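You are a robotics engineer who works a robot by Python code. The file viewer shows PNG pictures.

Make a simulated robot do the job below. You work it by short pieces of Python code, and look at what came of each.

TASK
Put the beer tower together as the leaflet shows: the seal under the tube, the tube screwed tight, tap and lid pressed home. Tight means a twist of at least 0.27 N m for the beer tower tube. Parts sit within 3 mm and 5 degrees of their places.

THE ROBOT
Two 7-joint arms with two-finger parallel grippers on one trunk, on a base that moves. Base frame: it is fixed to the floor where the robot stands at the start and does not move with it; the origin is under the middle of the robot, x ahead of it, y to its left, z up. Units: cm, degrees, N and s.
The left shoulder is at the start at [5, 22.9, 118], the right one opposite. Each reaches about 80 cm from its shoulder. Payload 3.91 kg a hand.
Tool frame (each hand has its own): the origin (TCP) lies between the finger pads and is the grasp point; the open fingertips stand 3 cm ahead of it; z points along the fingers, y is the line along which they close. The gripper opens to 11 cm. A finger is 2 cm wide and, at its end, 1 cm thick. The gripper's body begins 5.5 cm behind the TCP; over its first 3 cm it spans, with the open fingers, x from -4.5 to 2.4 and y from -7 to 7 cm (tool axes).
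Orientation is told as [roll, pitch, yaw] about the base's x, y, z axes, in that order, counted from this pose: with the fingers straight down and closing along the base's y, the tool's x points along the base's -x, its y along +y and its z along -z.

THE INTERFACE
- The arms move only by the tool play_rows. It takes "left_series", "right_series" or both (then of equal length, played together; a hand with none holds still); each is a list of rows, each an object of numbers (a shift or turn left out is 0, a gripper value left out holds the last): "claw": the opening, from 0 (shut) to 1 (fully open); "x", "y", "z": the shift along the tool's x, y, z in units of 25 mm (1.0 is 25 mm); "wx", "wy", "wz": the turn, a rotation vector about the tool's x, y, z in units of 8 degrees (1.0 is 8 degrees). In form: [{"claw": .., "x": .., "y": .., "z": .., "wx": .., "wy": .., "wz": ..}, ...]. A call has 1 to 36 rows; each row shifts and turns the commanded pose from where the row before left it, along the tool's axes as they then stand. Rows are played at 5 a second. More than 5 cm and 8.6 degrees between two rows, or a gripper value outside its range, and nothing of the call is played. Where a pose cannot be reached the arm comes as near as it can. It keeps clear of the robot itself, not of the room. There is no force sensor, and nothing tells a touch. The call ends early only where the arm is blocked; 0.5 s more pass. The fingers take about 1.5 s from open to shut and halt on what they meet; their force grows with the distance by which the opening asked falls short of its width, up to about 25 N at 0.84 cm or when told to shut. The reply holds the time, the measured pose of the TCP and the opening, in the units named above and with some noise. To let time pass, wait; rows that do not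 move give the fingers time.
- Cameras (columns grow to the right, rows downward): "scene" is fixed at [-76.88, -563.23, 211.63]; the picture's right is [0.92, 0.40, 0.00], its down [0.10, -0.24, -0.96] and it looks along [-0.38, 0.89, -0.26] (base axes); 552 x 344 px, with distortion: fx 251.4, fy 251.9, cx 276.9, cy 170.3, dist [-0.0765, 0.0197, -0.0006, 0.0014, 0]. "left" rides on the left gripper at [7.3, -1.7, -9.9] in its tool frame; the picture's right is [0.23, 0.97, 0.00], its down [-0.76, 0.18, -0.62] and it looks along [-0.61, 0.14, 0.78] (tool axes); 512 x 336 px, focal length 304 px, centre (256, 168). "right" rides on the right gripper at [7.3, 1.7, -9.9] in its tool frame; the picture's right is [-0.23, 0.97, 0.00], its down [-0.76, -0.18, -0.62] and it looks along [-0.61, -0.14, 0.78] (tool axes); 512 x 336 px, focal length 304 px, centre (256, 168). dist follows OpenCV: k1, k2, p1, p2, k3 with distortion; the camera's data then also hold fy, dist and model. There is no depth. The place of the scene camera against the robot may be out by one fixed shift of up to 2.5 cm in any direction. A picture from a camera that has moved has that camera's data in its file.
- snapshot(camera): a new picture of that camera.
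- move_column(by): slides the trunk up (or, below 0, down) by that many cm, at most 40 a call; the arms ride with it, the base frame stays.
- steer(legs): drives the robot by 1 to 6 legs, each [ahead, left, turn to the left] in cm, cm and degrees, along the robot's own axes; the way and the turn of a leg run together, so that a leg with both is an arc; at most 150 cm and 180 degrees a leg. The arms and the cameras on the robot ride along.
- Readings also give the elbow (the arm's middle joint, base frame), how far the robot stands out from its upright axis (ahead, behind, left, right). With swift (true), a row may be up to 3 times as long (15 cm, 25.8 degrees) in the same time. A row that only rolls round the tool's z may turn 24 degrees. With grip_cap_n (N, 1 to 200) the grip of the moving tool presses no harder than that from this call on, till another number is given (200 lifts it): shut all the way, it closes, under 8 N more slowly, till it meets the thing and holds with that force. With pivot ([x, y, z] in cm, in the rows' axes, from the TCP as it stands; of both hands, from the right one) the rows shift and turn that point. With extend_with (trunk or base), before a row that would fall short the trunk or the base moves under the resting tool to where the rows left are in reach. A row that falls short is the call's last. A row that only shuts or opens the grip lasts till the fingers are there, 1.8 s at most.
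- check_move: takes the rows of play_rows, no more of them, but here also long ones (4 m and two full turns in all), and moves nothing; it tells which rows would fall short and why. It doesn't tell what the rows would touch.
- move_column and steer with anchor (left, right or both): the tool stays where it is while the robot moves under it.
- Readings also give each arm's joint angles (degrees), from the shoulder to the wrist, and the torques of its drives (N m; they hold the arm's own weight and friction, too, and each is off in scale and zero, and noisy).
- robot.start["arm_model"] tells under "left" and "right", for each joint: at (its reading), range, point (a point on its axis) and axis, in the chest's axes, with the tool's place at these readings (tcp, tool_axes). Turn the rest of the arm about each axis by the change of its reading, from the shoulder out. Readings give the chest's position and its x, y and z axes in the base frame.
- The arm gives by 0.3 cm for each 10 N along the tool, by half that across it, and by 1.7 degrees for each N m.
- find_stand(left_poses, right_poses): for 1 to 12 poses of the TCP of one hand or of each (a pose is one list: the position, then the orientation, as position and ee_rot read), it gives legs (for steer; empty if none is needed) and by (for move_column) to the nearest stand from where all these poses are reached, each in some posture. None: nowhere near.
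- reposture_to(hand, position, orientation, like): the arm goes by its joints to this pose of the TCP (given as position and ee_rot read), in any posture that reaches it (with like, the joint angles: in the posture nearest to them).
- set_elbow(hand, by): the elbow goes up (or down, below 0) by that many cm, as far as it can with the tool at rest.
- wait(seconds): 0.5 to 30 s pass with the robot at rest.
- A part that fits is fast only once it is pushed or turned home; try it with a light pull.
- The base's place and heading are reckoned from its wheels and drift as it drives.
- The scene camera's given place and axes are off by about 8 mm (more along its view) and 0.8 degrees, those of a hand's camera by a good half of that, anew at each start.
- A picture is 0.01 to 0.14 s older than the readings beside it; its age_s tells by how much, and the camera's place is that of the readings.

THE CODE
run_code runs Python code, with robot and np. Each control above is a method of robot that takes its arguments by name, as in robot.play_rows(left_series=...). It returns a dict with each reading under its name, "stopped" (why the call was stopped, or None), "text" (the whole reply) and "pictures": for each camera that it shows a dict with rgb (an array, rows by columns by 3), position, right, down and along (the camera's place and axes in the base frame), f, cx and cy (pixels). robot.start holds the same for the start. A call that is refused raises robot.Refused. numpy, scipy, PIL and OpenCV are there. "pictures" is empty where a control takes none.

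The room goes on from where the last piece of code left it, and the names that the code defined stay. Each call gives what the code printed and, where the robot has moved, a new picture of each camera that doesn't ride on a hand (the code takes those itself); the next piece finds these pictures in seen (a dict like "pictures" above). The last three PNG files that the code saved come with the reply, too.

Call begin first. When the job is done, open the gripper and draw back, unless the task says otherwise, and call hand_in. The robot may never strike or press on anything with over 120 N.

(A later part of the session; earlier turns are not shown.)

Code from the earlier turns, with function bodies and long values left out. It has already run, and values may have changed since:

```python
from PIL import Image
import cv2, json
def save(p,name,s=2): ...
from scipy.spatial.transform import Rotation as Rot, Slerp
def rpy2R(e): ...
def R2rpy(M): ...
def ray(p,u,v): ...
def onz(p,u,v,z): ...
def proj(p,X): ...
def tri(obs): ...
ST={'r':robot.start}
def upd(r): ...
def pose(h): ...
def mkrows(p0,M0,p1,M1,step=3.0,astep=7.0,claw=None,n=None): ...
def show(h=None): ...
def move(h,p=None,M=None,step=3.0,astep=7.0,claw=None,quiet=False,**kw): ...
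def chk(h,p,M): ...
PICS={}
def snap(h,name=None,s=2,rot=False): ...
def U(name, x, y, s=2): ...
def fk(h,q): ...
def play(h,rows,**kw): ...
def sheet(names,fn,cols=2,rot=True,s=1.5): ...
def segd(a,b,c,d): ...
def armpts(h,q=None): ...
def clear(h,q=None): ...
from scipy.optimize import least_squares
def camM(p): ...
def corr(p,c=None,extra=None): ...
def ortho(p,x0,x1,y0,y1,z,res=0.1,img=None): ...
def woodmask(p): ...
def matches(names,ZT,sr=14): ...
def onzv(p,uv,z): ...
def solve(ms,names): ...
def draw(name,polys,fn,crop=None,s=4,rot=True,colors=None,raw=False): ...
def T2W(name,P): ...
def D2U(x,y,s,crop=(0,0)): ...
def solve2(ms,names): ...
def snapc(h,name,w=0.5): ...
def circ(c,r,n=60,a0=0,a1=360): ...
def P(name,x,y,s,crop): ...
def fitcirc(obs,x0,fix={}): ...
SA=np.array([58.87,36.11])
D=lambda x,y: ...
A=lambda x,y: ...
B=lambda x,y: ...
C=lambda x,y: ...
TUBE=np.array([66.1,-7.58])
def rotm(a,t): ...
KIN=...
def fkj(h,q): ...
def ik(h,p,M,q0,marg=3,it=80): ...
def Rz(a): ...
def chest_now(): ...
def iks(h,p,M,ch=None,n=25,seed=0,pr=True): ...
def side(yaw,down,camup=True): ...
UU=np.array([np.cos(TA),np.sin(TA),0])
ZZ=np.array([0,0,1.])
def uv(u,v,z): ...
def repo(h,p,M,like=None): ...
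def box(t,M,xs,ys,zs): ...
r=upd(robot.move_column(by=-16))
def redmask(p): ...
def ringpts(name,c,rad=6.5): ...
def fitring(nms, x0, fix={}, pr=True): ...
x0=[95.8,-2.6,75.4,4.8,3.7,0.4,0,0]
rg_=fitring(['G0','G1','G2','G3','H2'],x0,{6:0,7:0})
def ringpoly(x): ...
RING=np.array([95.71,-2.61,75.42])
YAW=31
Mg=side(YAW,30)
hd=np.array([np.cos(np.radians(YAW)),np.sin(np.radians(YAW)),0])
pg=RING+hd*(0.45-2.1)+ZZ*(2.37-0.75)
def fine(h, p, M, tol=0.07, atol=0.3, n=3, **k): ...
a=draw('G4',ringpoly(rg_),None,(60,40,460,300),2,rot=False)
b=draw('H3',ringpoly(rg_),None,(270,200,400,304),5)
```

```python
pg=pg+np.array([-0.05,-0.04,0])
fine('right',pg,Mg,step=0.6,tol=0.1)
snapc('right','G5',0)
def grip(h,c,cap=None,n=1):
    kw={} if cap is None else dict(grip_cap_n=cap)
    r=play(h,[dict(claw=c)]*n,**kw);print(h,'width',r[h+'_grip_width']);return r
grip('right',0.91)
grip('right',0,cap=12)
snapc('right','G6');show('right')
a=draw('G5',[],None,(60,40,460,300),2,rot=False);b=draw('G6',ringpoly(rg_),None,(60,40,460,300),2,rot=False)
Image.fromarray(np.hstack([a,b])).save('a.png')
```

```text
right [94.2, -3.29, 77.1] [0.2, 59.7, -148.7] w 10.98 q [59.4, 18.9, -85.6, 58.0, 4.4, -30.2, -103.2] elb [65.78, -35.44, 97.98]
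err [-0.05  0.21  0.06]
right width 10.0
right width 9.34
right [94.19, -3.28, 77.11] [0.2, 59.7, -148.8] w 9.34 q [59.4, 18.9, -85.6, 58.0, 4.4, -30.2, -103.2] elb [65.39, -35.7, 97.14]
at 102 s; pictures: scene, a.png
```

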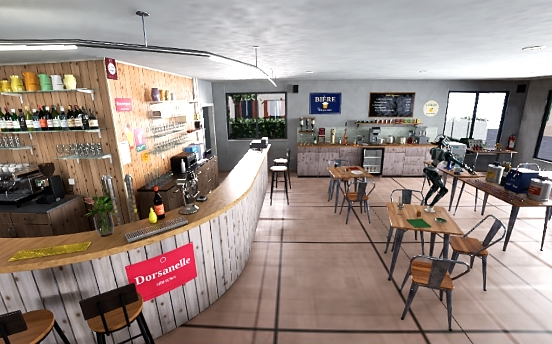

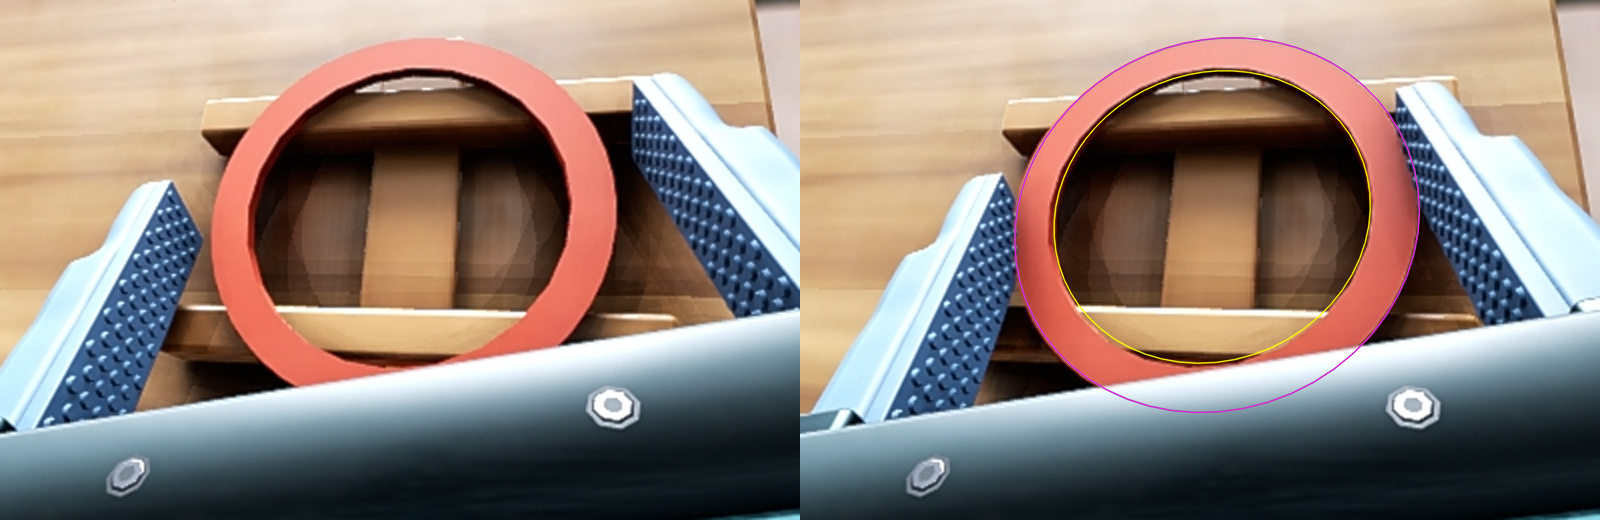

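```python
def shift(h,d,step=1.0,quiet=False,**kw):
    p,M=pose(h);r=play(h,mkrows(p,M,p+np.array(d,float),M,step),**kw)
    if not quiet: show(h)
    return r
shift('right',[0,0,4],0.7)
snapc('right','G7');snapc('left','H4',0)
x=rg_.copy();x[2]+=4
r7=fitring(['G7'],x,{3:4.83,5:0})
a=draw('G7',ringpoly(x),None,(60,40,460,300),2,rot=False);b=draw('H4',ringpoly(x),None,(270,200,400,304),5)
Image.fromarray(np.hstack([a,b])).save('a.png')
```

```text
right [94.49, -3.3, 81.28] [0.4, 59.7, -148.6] w 9.34 q [63.7, 22.2, -86.6, 65.2, 10.8, -34.7, -106.7] elb [66.48, -37.16, 99.68]
[95.7  -2.61 79.61  4.83  3.82  0.   -0.79 -0.05] med px 0.97 748
at 104 s; pictures: scene, a.png
```

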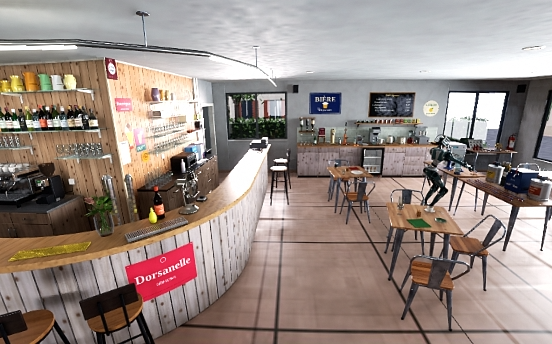

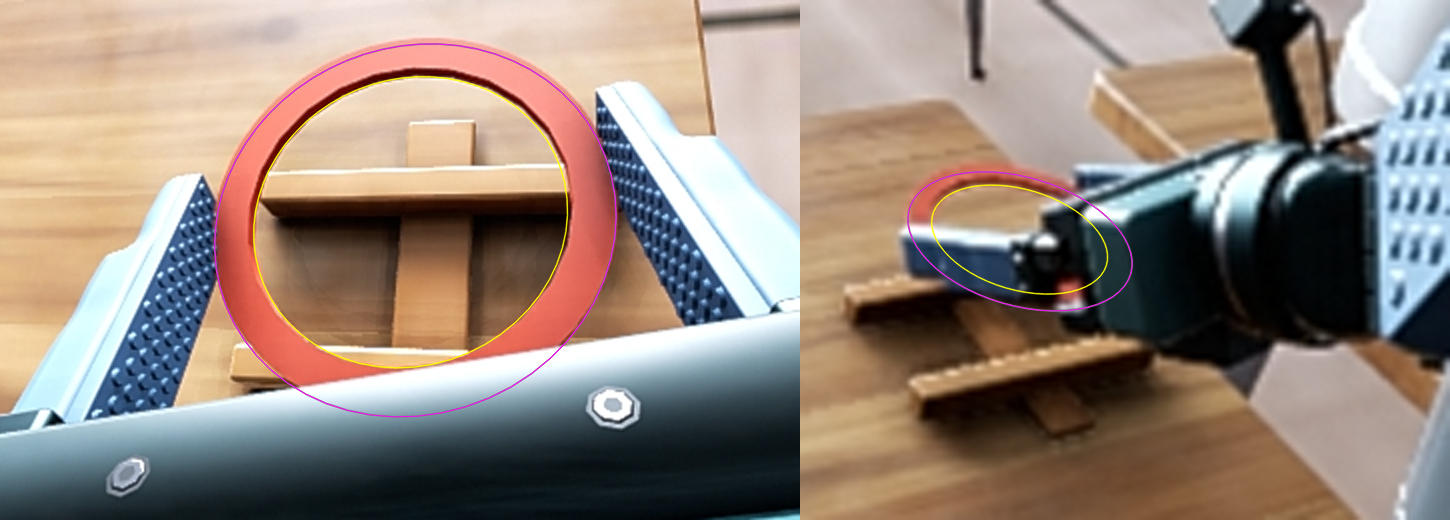

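```python
t,M=PICS['G6']['tcp'];RING_T=M.T@(np.array([95.68,-2.6,75.58])-t);RING_N=M.T@ZZ;print(RING_T,RING_N)
move('right',uv(83,-39.5,98),side(30,30),step=1.5);print(clear('right'))
r=upd(robot.move_column(by=15));print(r['stopped'],r['chest position'])
move('right',uv(70,-42,127),side(30,30),step=2);print(clear('right'))
move('left',uv(45,3,130),[0,-25,5]);print(clear('left'))
snapc('right','G8');save(PICS['G8'],'a.png')
```

```text
[-0.53  0.01  2.16] [ 0.86  0.   -0.5 ]
right [91.15, -8.88, 97.87] [0.4, 60.1, -150.0] w 9.34 q [78.2, 40.1, -83.8, 96.6, 28.8, -53.4, -114.8] elb [67.44, -45.92, 108.22]
{'rod': [np.float64(74.5), np.float64(54.7), np.float64(53.7)], 'tube': [np.float64(31.6), np.float64(9.7), np.float64(9.7)]}
None [25.79, -17.26, 127.66]
right [79.95, -15.69, 127.04] [0.4, 60.1, -149.5] w 9.34 q [92.6, 55.0, -74.3, 125.7, 48.6, -74.3, -116.4] elb [65.3, -53.24, 128.81]
{'rod': [np.float64(74.9), np.float64(61.3), np.float64(54.9)], 'tube': [np.float64(41.2), np.float64(31.3), np.float64(23.0)]}
left [41.18, 18.33, 130.17] [0.4, -25.0, 4.8] w 10.99 q [85.1, 78.6, -27.7, 139.3, -63.9, 109.9, -130.2] elb [18.93, 36.65, 129.43]
{'rod': [np.float64(39.6), np.float64(37.8), np.float64(26.0)], 'tube': [np.float64(46.6), np.float64(55.0), np.float64(39.5)]}
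at 114 s; pictures: scene, a.png
```

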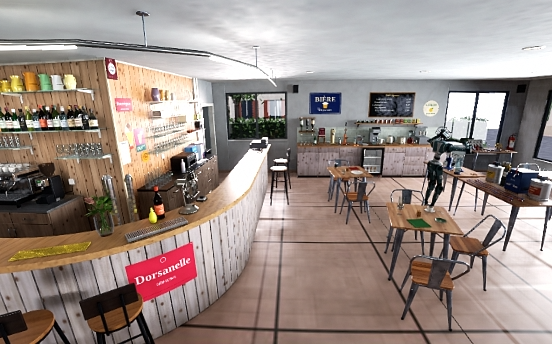

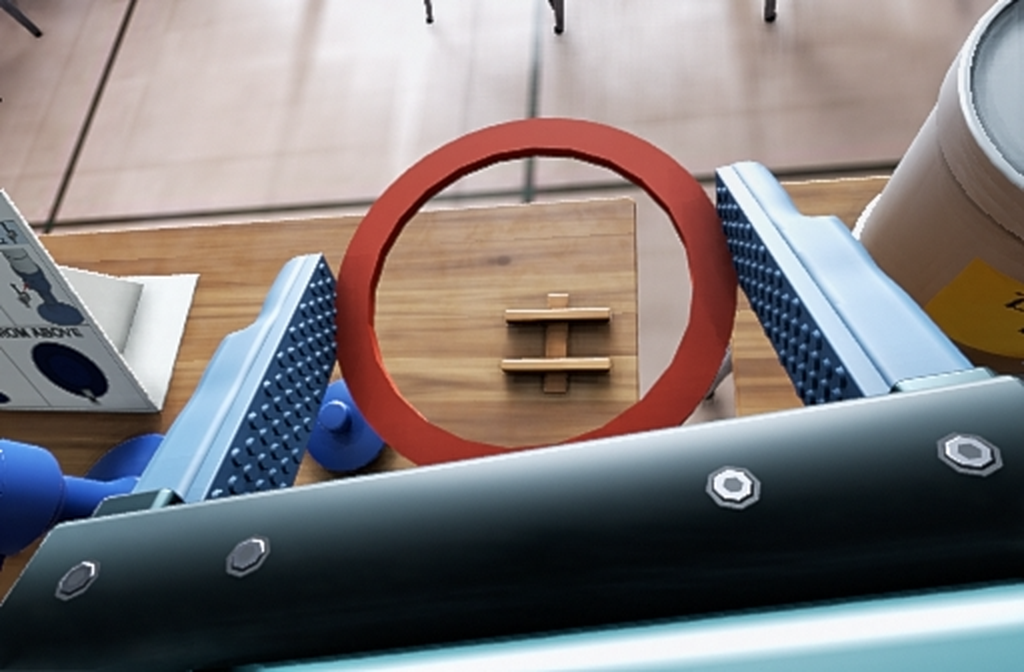

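```python
def best(h,p,M,ch,n=14):
    sol=iks(h,p,M,ch,n=n,pr=False);rg=KIN[h][5]
    if not sol: return None
    mg=[min((q-rg[:,0]).min(),(rg[:,1]-q).min()) for q in sol];i=int(np.argmax(mg));return round(mg[i]),sol[i].round(0).astype(int).tolist()
S3=np.r_[SA,0];T3=np.r_[TUBE,0]
def topM(yaw): return rpy2R([0,0,yaw])
for (u,v) in [(15,-2),(17,4),(12,0)]:
    print('stand',u,v)
    ch=lambda z:(uv(u,v,z),20)
    print(' ring hi',best('right',S3+ZZ*125,side(50,30),ch(127)),'lo',best('right',S3+ZZ*99,side(50,30),ch(127)))
    print(' tube pick',best('right',T3+ZZ*96,side(15,0),ch(115)),'pre',best('right',T3+ZZ*96-UU*10,side(15,0),ch(115)))
    print(' tube hi',best('right',S3+ZZ*143,side(50,0),ch(127)),'lo',best('right',S3+ZZ*117,side(50,0),ch(127)))
    print(' top R',best('right',S3+ZZ*126,topM(180),ch(127)),' top L',best('left',S3+ZZ*126,topM(180),ch(127)))
    print(' hold L',best('left',S3+ZZ*84,side(-25,20),ch(127)),' hold R',best('right',S3+ZZ*84,side(60,20),ch(127)))
```

```text
stand 15 -2
 ring hi (25, [97, 2, -84, 90, 43, -67, -113]) lo (23, [51, 0, -78, 81, 1, -55, -119])
 tube pick (11, [16, 67, -55, 133, -46, -66, -79]) pre None
 tube hi (25, [99, 2, -70, 91, 20, -64, -112]) lo (21, [45, -2, -62, 96, -24, -50, -123])
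 top R None  top L (14, [134, 19, -133, 73, -43, 84, 15])
 hold L (53, [14, 30, -34, 75, -68, 24, -86])  hold R (18, [50, -5, -105, 51, -44, -28, -60])
stand 17 4
 ring hi (37, [98, 14, -85, 105, 45, -69, -110]) lo (35, [49, 12, -78, 96, 1, -57, -119])
 tube pick (11, [10, 82, -54, 133, 129, 64, 117]) pre None
 tube hi (36, [100, 13, -70, 104, 24, -67, -110]) lo (32, [42, 9, -61, 109, -21, -52, -125])
 top R (8, [107, -15, -80, 38, 96, -107, -104])  top L (16, [132, 16, -125, 75, 135, -84, -156])
 hold L (54, [17, 31, -47, 80, -71, 10, -78])  hold R (32, [49, 9, -103, 67, -45, -31, -66])
stand 12 0
 ring hi (28, [100, 5, -88, 88, 47, -61, -114]) lo (27, [66, 4, -94, 78, 9, -49, -104])
 tube pick (17, [20, 68, -54, 127, -44, -61, -77]) pre None
 tube hi (28, [100, 5, -73, 88, 22, -58, -112]) lo (24, [47, 1, -60, 93, -21, -46, -123])
 top R None  top L (13, [130, 12, -134, 61, -40, 86, 11])
 hold L (52, [23, 29, -45, 68, -55, 19, -93])  hold R (19, [52, -4, -105, 46, -51, -24, -52])
at 114 s; pictures: none, as the robot has not moved
```

```python
def goto(P,hd):
    x,y,h0=ST['r']['robot x, y, heading'];legs=[]
    d=Rz(h0).T@np.array([P[0]-x,P[1]-y,0]);legs.append([float(d[0]),float(d[1]),0])
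    if abs(hd-h0)>1.5: legs.append([0,0,float(hd-h0)])
    r=upd(robot.steer(legs=legs));print(r['robot x, y, heading'],r['stopped'],r['chest position']);return r
goto(uv(16,4,0),20);show()
move('left',uv(50,28,122),[0,-20,-25]);print(clear('left'))
snapc('left','SL3');snapc('right','G9',0)
pol=[circ(np.r_[SA,98],3.5),circ(np.r_[SA,97],5),circ(np.r_[SA,119],1.5)]
draw('SL3',pol,'a.png',s=3);draw('G9',pol,'b.png',s=2,rot=False);
```

```text
[13.83, 10.21, 20.2] None [14.05, 10.07, 128.14]
left [29.59, 45.72, 130.32] [0.4, -25.1, 4.4] w 10.99 q [85.0, 78.6, -27.7, 139.3, -63.9, 109.9, -130.2] elb [6.96, 63.99, 129.5]
right [68.01, 11.58, 127.01] [-0.6, 60.2, -150.6] w 9.34 q [92.5, 55.5, -75.3, 126.0, 48.0, -73.2, -115.5] elb [52.79, -26.12, 129.47]
left [37.41, 43.44, 121.83] [0.0, -19.9, -25.0] w 10.99 q [68.2, 68.5, -37.5, 135.1, -79.2, 99.2, -160.0] elb [12.34, 63.92, 124.81]
{'rod': [np.float64(47.1), np.float64(34.1), np.float64(21.2)], 'tube': [np.float64(67.9), np.float64(68.1), np.float64(56.1)]}
at 119 s; pictures: scene, a.png, b.png
```

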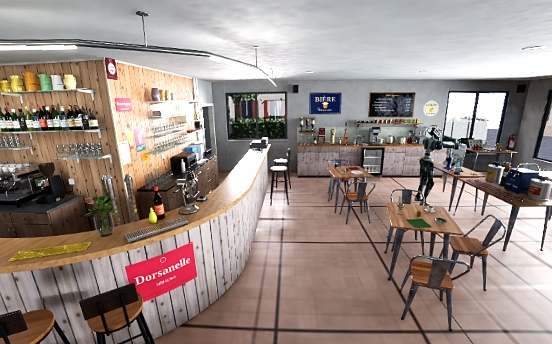

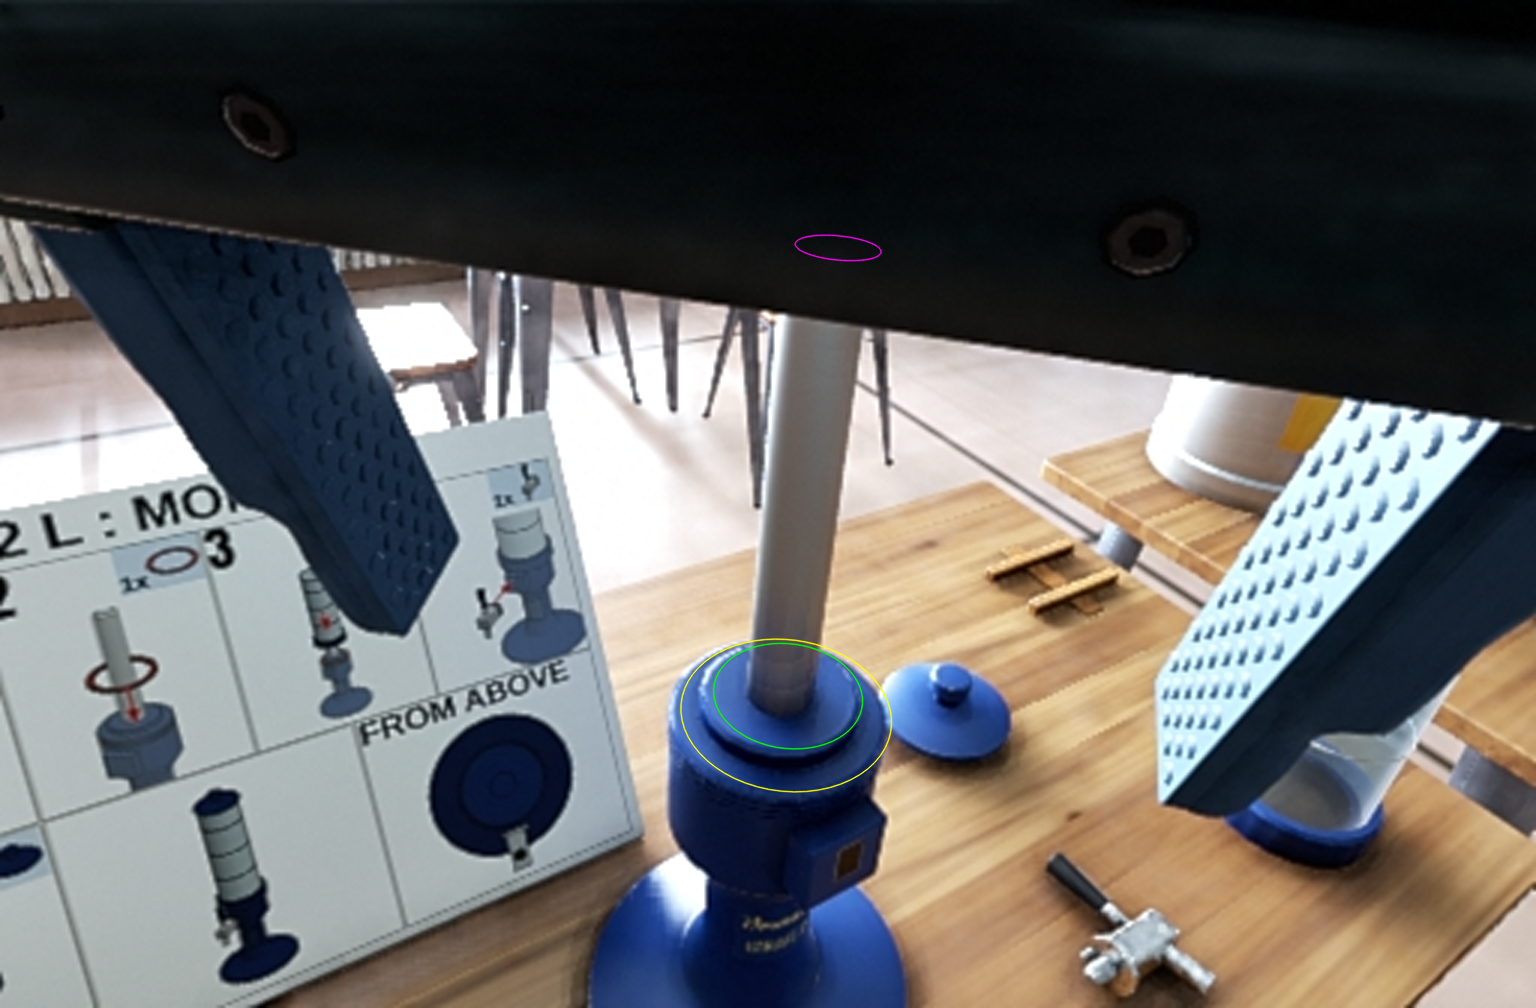

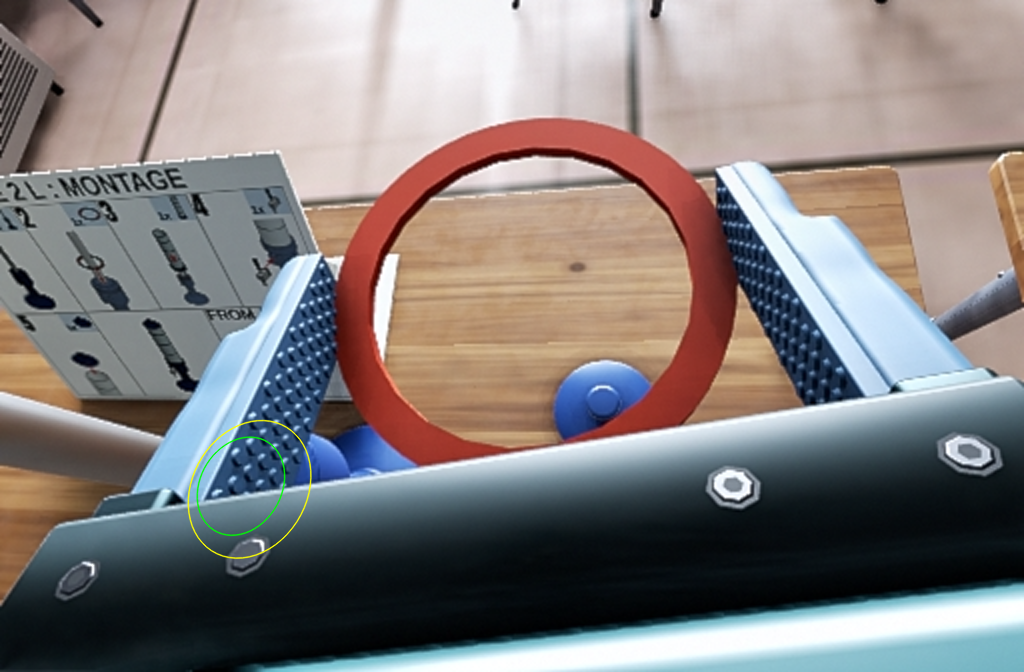

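```python
from scipy.ndimage import map_coordinates
def ringpose(c,yaw):
    M=side(yaw,30);return np.array(c)-M@RING_T,M
p,M=ringpose(np.r_[SA-[0.3,-0.4],127],50)
move('right',p,M,step=2);print(clear('right'))
move('left',uv(49,30,121),[0,-30,-28]);
snapc('left','SL4');snapc('right','G10',0)
pol=[circ(np.r_[SA,98],3.5),circ(np.r_[SA,97],5),circ(np.r_[SA,119],1.5)]
draw('SL4',pol,'a.png',s=3);draw('G10',pol,'b.png',s=3,rot=False);
```

```text
right [57.45, 35.45, 128.57] [0.3, 59.8, -130.1] w 9.34 q [96.1, 14.6, -77.8, 106.8, 45.8, -74.4, -113.6] elb [57.07, -4.88, 131.98]
{'rod': [np.float64(41.5), np.float64(24.7), np.float64(8.1)], 'tube': [np.float64(24.4), np.float64(24.4), np.float64(43.8)]}
left [35.82, 44.93, 121.27] [0.1, -29.8, -28.6] w 10.99 q [29.1, 75.6, 0.9, 139.1, -78.6, 89.8, -172.9] elb [5.74, 63.55, 122.64]
at 124 s; pictures: scene, a.png, b.png
```

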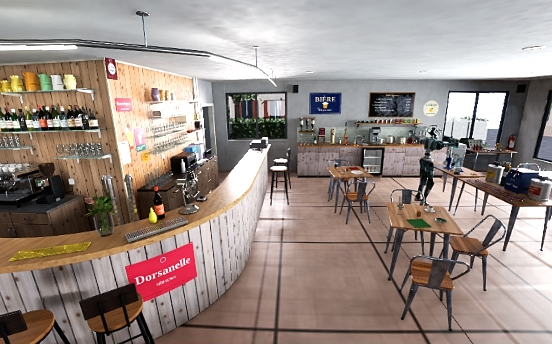

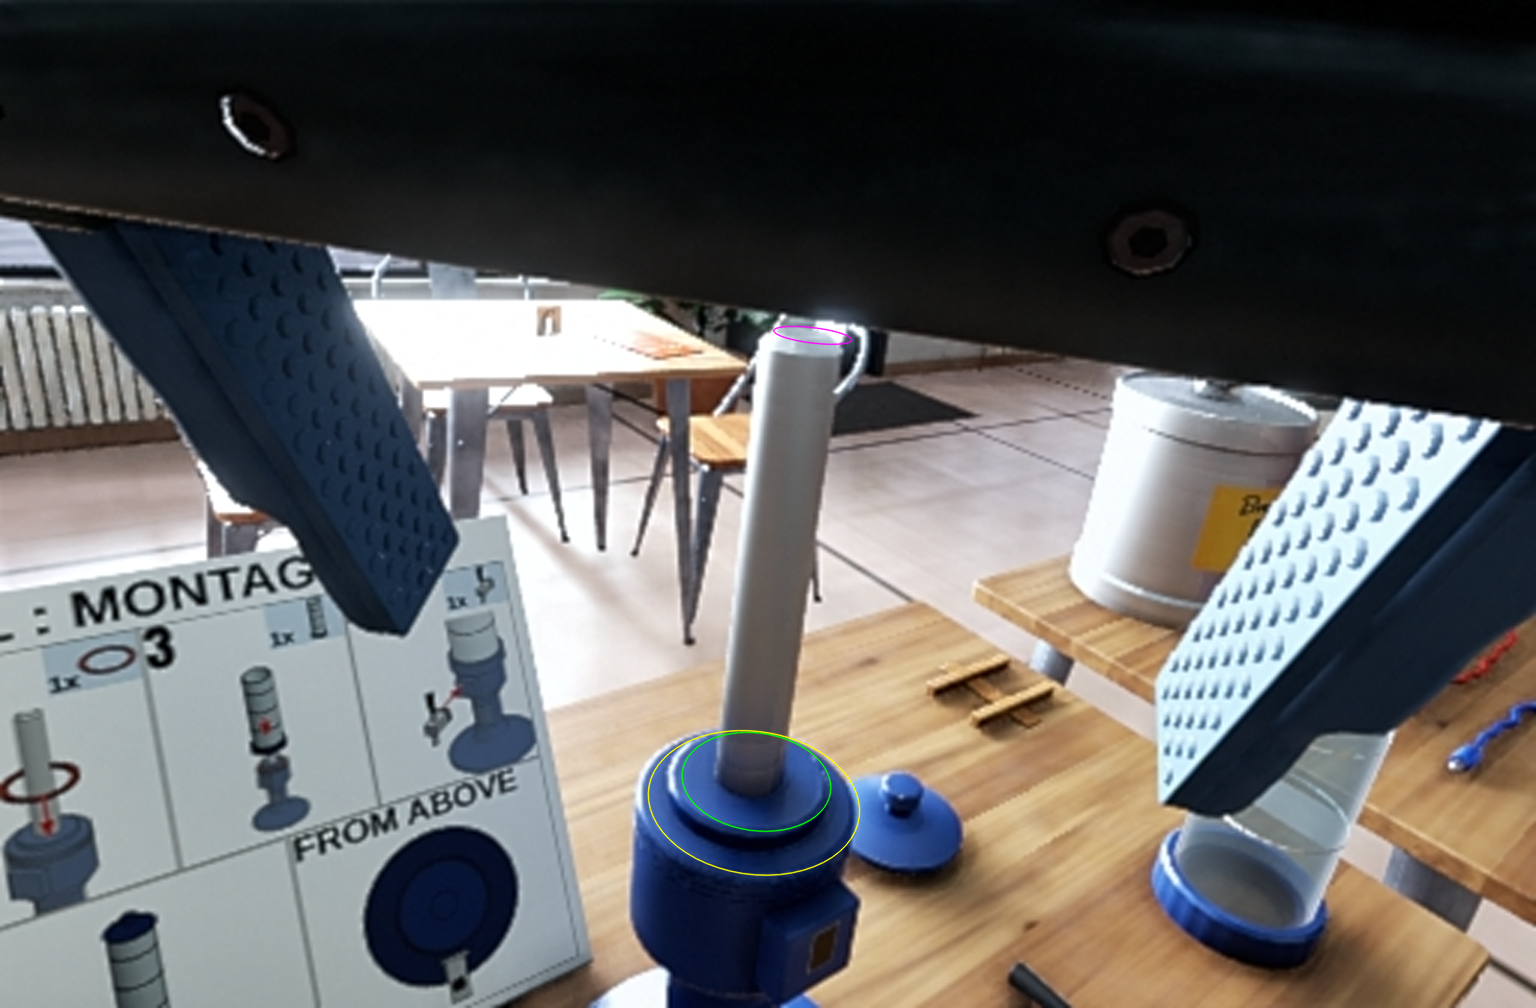

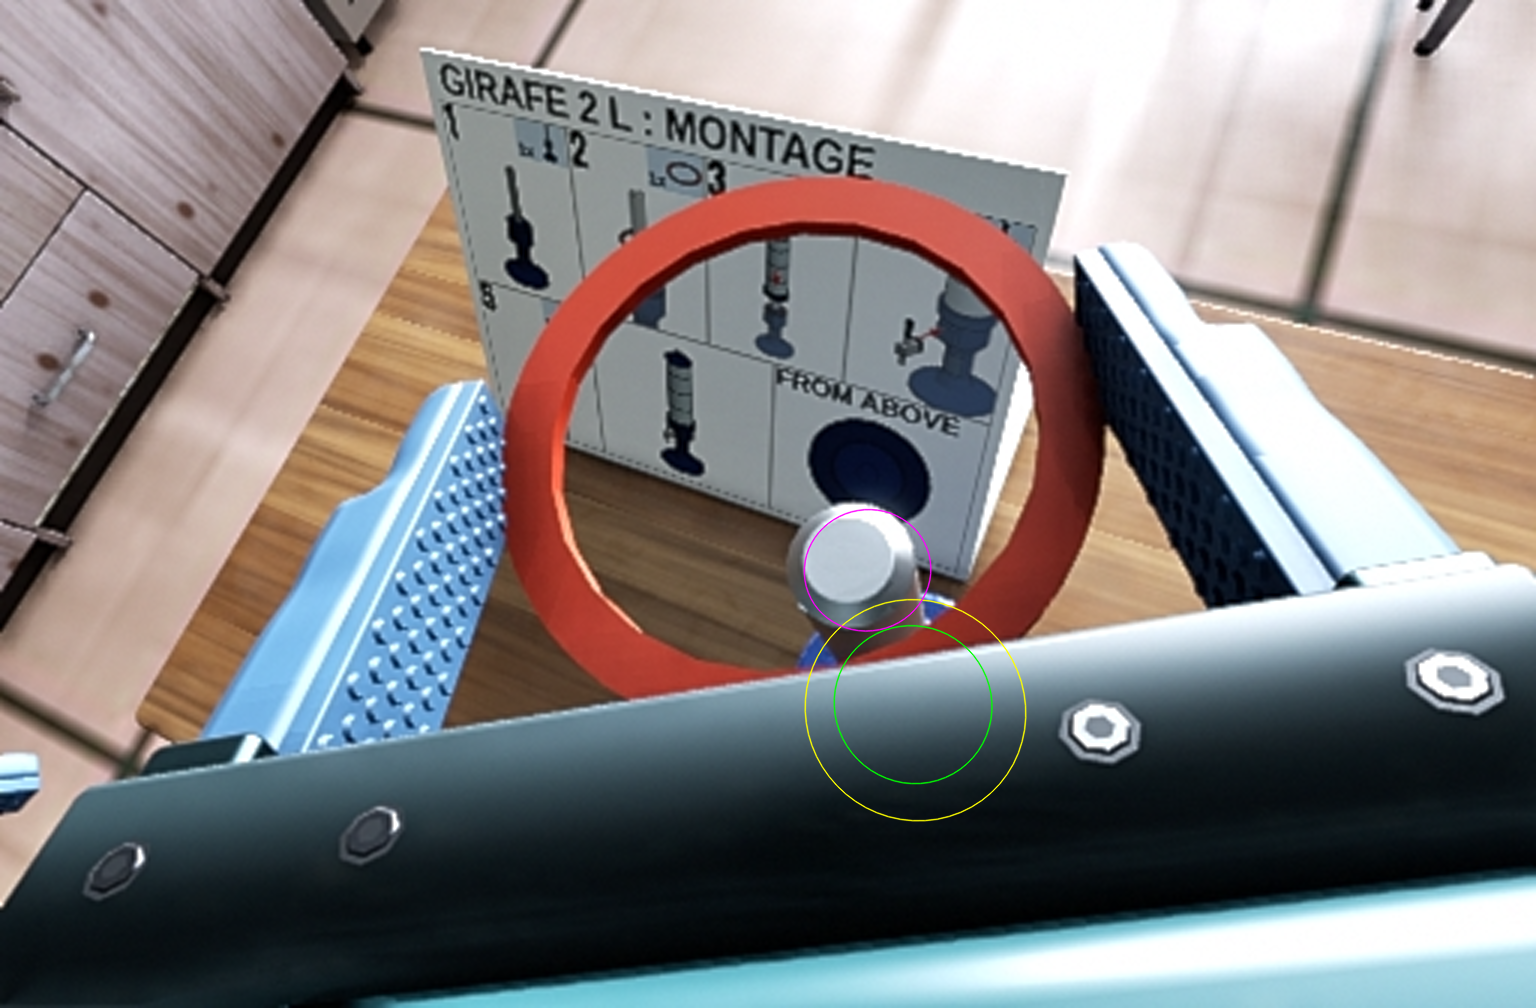

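```python
def Pn(name,x,y,s,crop=(0,0)): return (corr(PICS[name]),(x+.5)/s-.5+crop[0],(y+.5)/s-.5+crop[1])
X,e=tri([Pn('G10',848,557,3),P('SL4',801,334,3,(0,0))]);print(X,e)
SA=X[:2].copy()
p,M=ringpose(np.r_[SA,112],50);move('right',p,M,step=1.5);print(clear('right'))
p,M=ringpose(np.r_[SA,102],50);move('right',p,M,step=1.5);print(clear('right'))
move('left',uv(52,28,113),[0,-15,-25]);print(clear('left'))
snapc('left','SL5');snapc('right','G11',0)
pol=[circ(np.r_[SA,98],3.5),circ(np.r_[SA,97],5),circ(np.r_[SA,98],1.5)]
t,M=PICS['G11']['tcp'];pol.append(circ(t+M@RING_T,4.83))
draw('SL5',pol,'a.png',(140,100,400,300),s=5);draw('G11',pol,'b.png',(130,30,400,240),s=5,rot=False);
```

```text
[ 58.8   36.61 119.02] [0.02, 0.02]
right [57.7, 35.54, 113.49] [-0.6, 60.1, -130.3] w 9.34 q [81.4, 16.1, -90.1, 108.9, 24.4, -66.5, -104.5] elb [57.01, -5.59, 123.19]
{'rod': [np.float64(40.5), np.float64(16.7), np.float64(-0.0)], 'tube': [np.float64(16.2), np.float64(16.2), np.float64(35.5)]}
right [57.82, 35.31, 103.57] [0.2, 59.9, -129.5] w 9.34 q [71.1, 15.6, -96.8, 102.9, 10.2, -60.2, -99.7] elb [55.78, -5.85, 117.37]
{'rod': [np.float64(40.6), np.float64(16.2), np.float64(-0.2)], 'tube': [np.float64(12.2), np.float64(12.2), np.float64(31.7)]}
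left [39.26, 43.93, 112.99] [-0.2, -15.2, -24.8] w 10.99 q [48.8, 61.7, -33.5, 134.0, -95.2, 101.5, -163.6] elb [13.73, 62.83, 118.36]
{'rod': [np.float64(46.4), np.float64(27.2), np.float64(19.6)], 'tube': [np.float64(67.6), np.float64(62.8), np.float64(53.8)]}
at 130 s; pictures: scene, a.png, b.png
```

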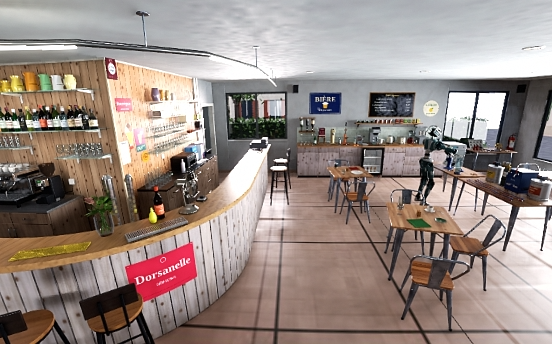

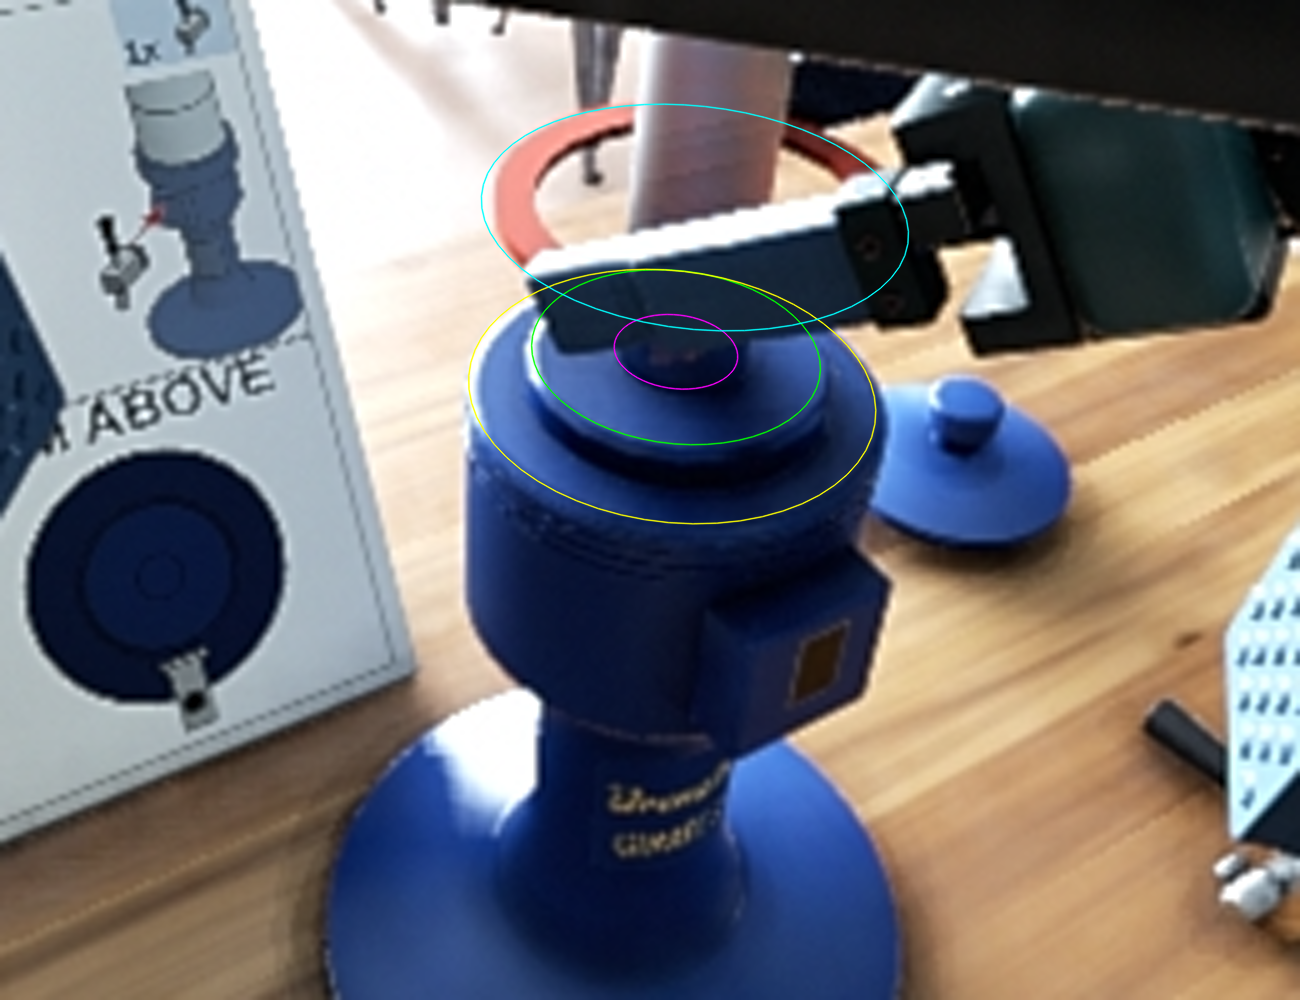

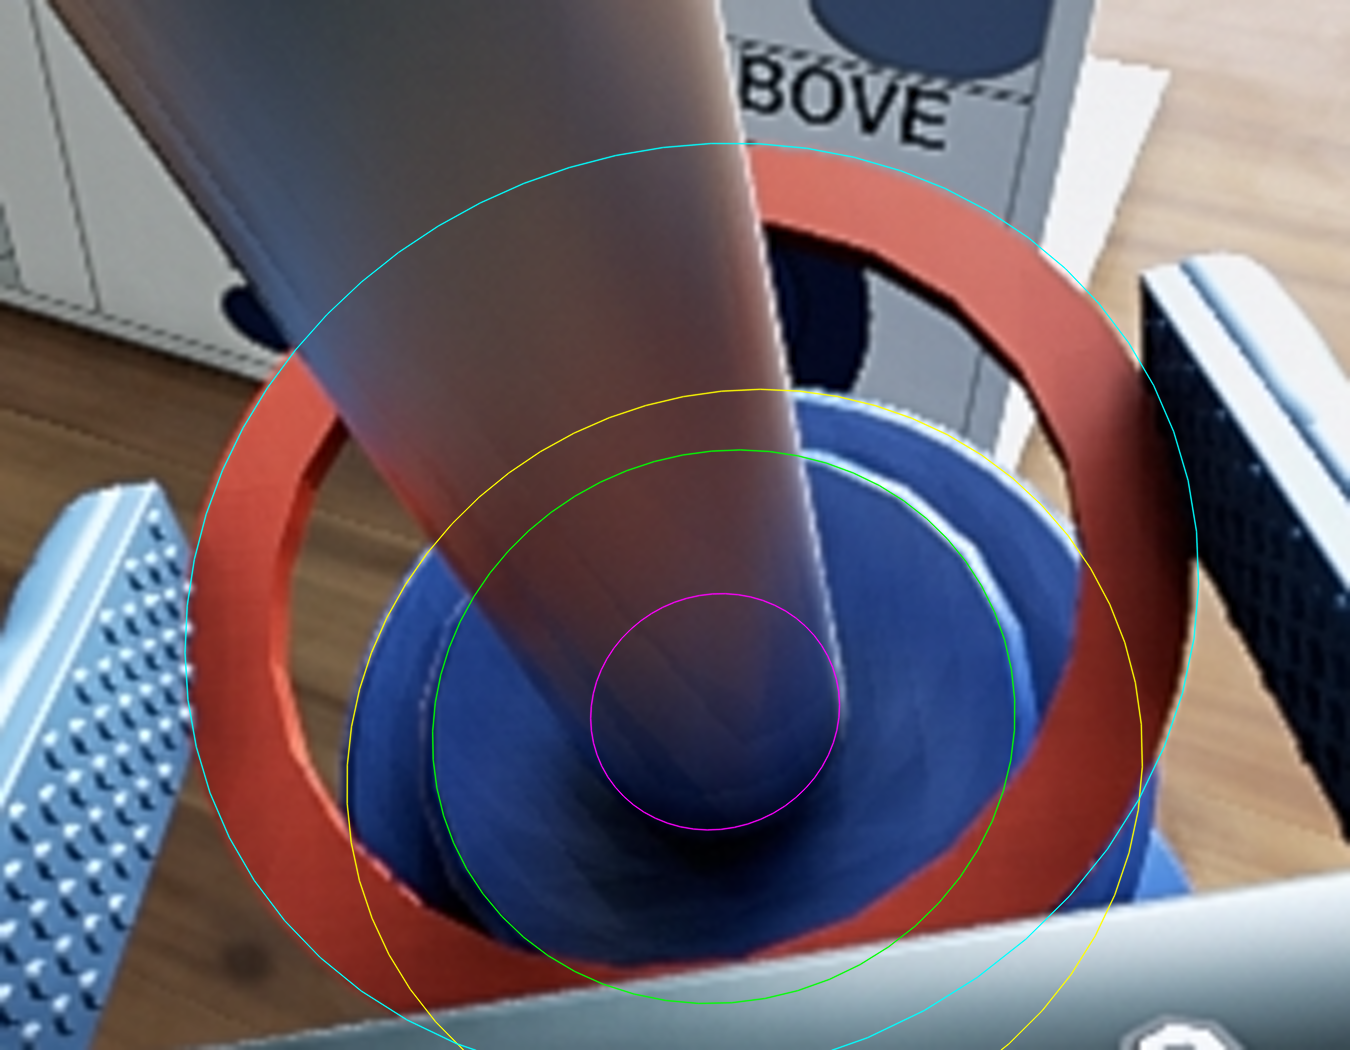

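```python
def ringnow():
    t,M=pose('right');return t+M@RING_T
def avgpose(h,n=3):
    ps=[];Ms=[]
    for i in range(n):
        upd(robot.wait(seconds=0.5));a,b=pose(h);ps.append(a);Ms.append(b)
    return np.mean(ps,0),Rot.from_matrix(Ms).mean().as_matrix()
t,M=avgpose('right');c=t+M@RING_T;print(c)
shift('right',np.r_[SA+[0.03,-0.03],99.0]-c,0.6)
t,M=avgpose('right');c=t+M@RING_T;print(c,M@RING_N)
snapc('left','SL6',0);snapc('right','G12',0)
pol=[circ(np.r_[SA,97.8],3.7),circ(np.r_[SA,96.9],5.15),circ(np.r_[SA,98],1.5)]
t,M=PICS['G12']['tcp'];pol+=[circ(t+M@RING_T,4.8),circ(t+M@RING_T-ZZ*0.45,3.8)]
draw('SL6',pol,'a.png',(200,110,360,240),s=8);draw('G12',pol,'b.png',(130,30,400,240),s=5,rot=False);
```

```text
[ 58.96  36.62 102.05]
right [57.64, 35.35, 100.6] [0.2, 59.9, -129.5] w 9.34 q [68.1, 15.2, -98.2, 100.6, 6.2, -58.5, -98.1] elb [54.87, -5.86, 115.56]
[58.78 36.46 99.12] [-0. -0.  1.]
at 135 s; pictures: scene, a.png, b.png
```

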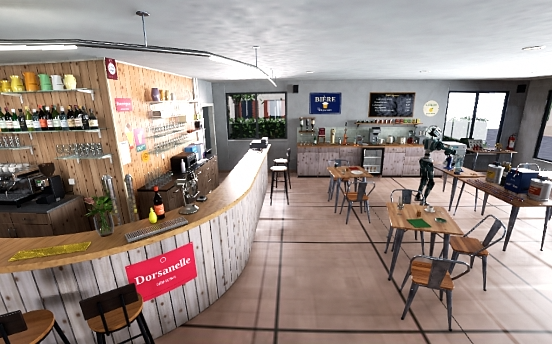

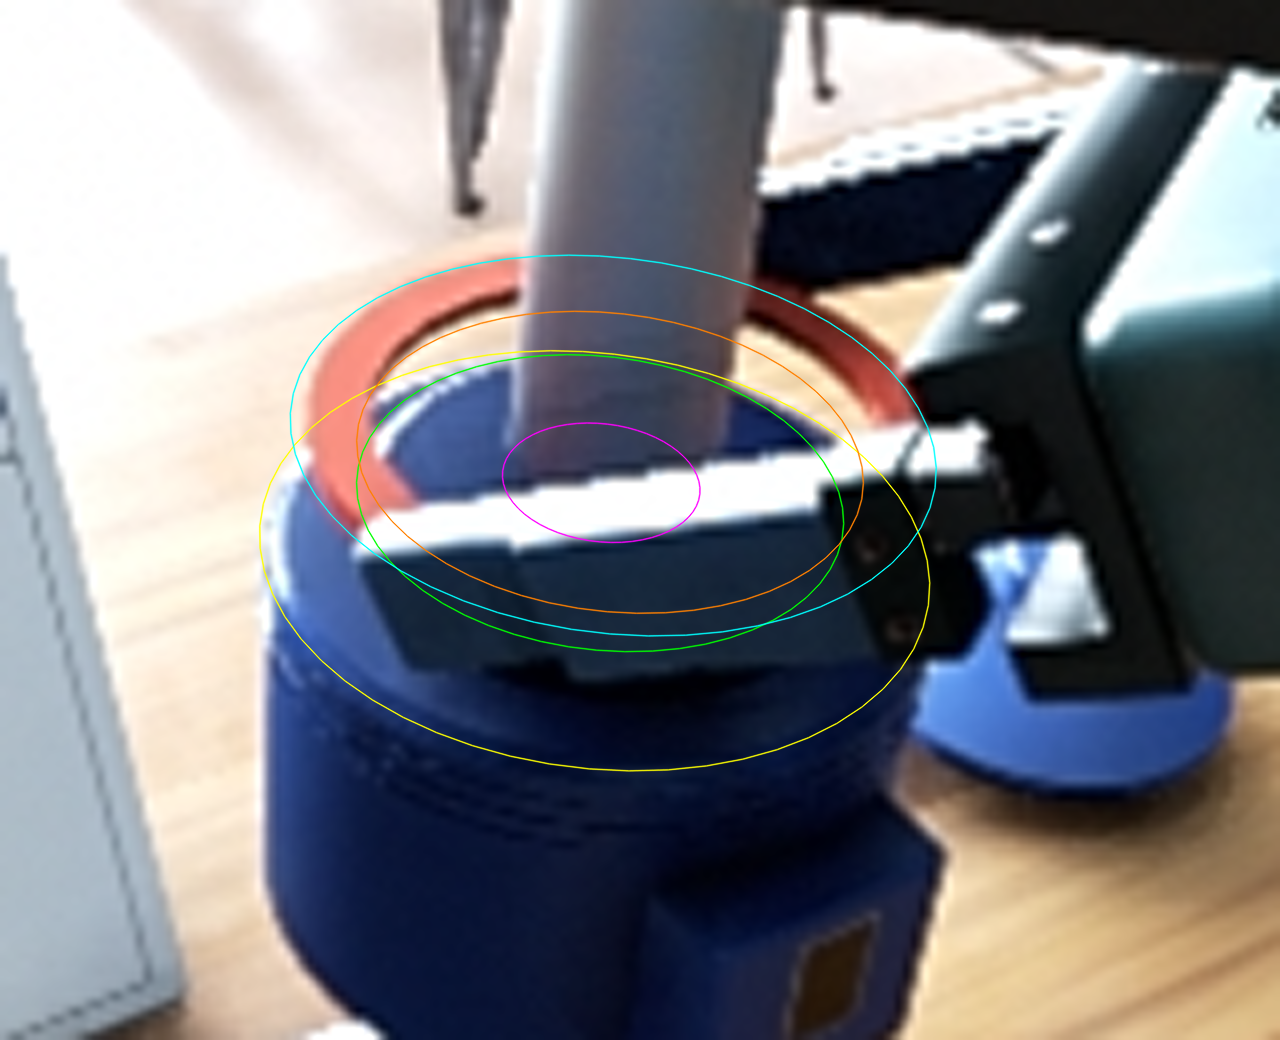

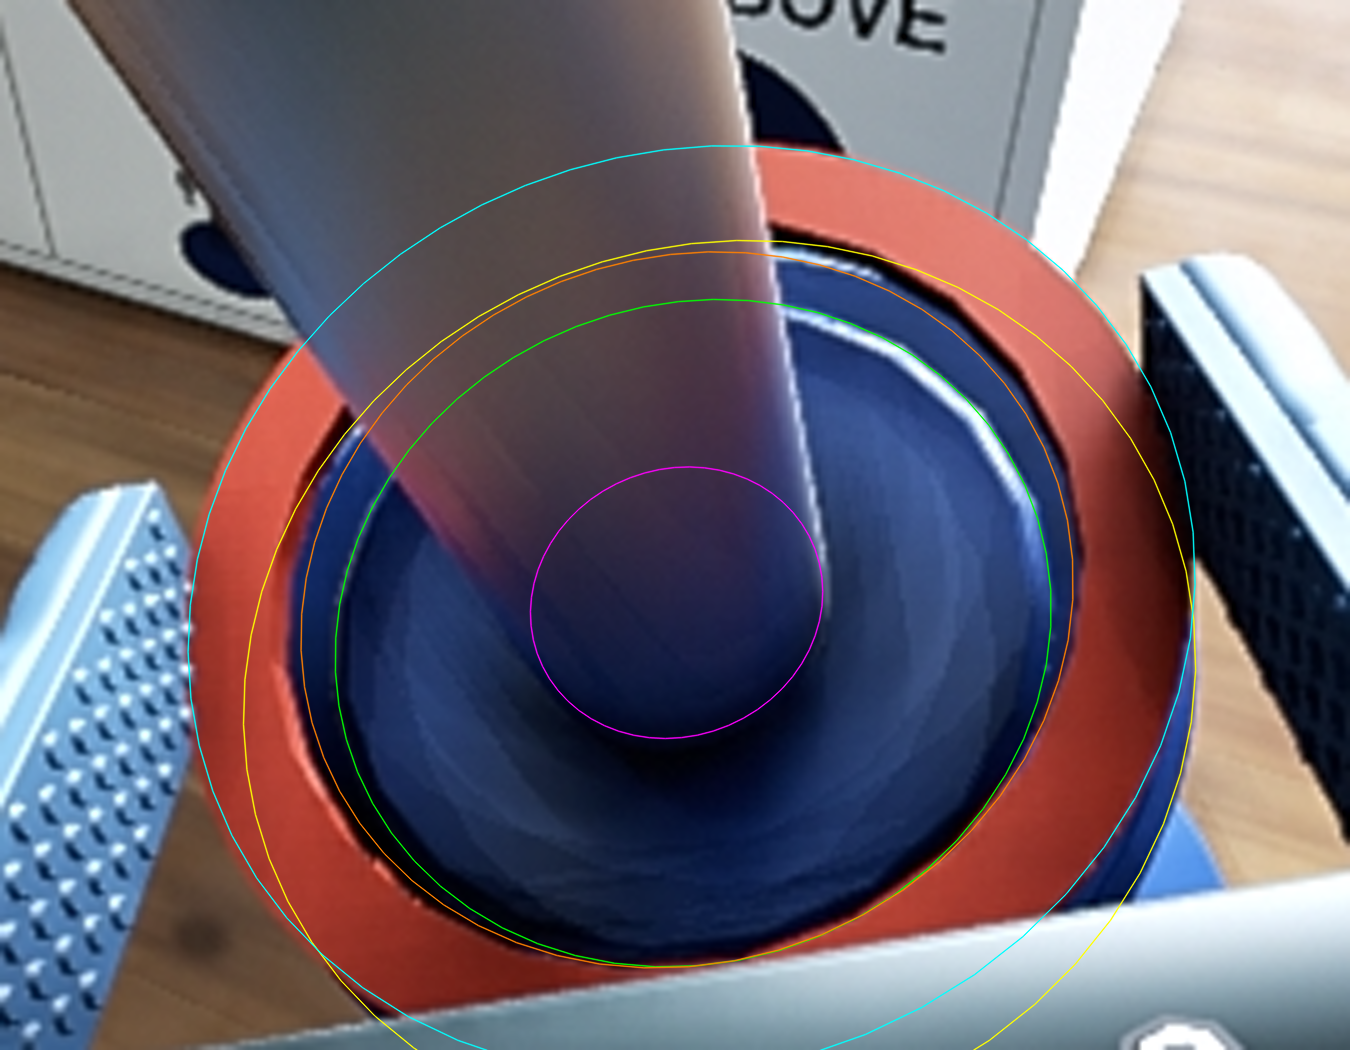

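```python
shift('right',[0,0.09,-1.15],0.3)
t,M=avgpose('right');c=t+M@RING_T;print(c,M@RING_N)
snapc('left','SL7',0);snapc('right','G13',0)
draw('SL7',[],'a.png',(200,110,360,240),s=6);draw('G13',[],'b.png',(130,30,400,240),s=4,rot=False);
```

```text
right [57.78, 35.43, 99.49] [0.2, 59.9, -129.5] w 9.34 q [67.0, 14.7, -98.7, 99.1, 4.8, -57.5, -97.6] elb [54.69, -5.99, 114.95]
[58.79 36.65 97.96] [-0. -0.  1.]
at 138 s; pictures: scene, a.png, b.png
```

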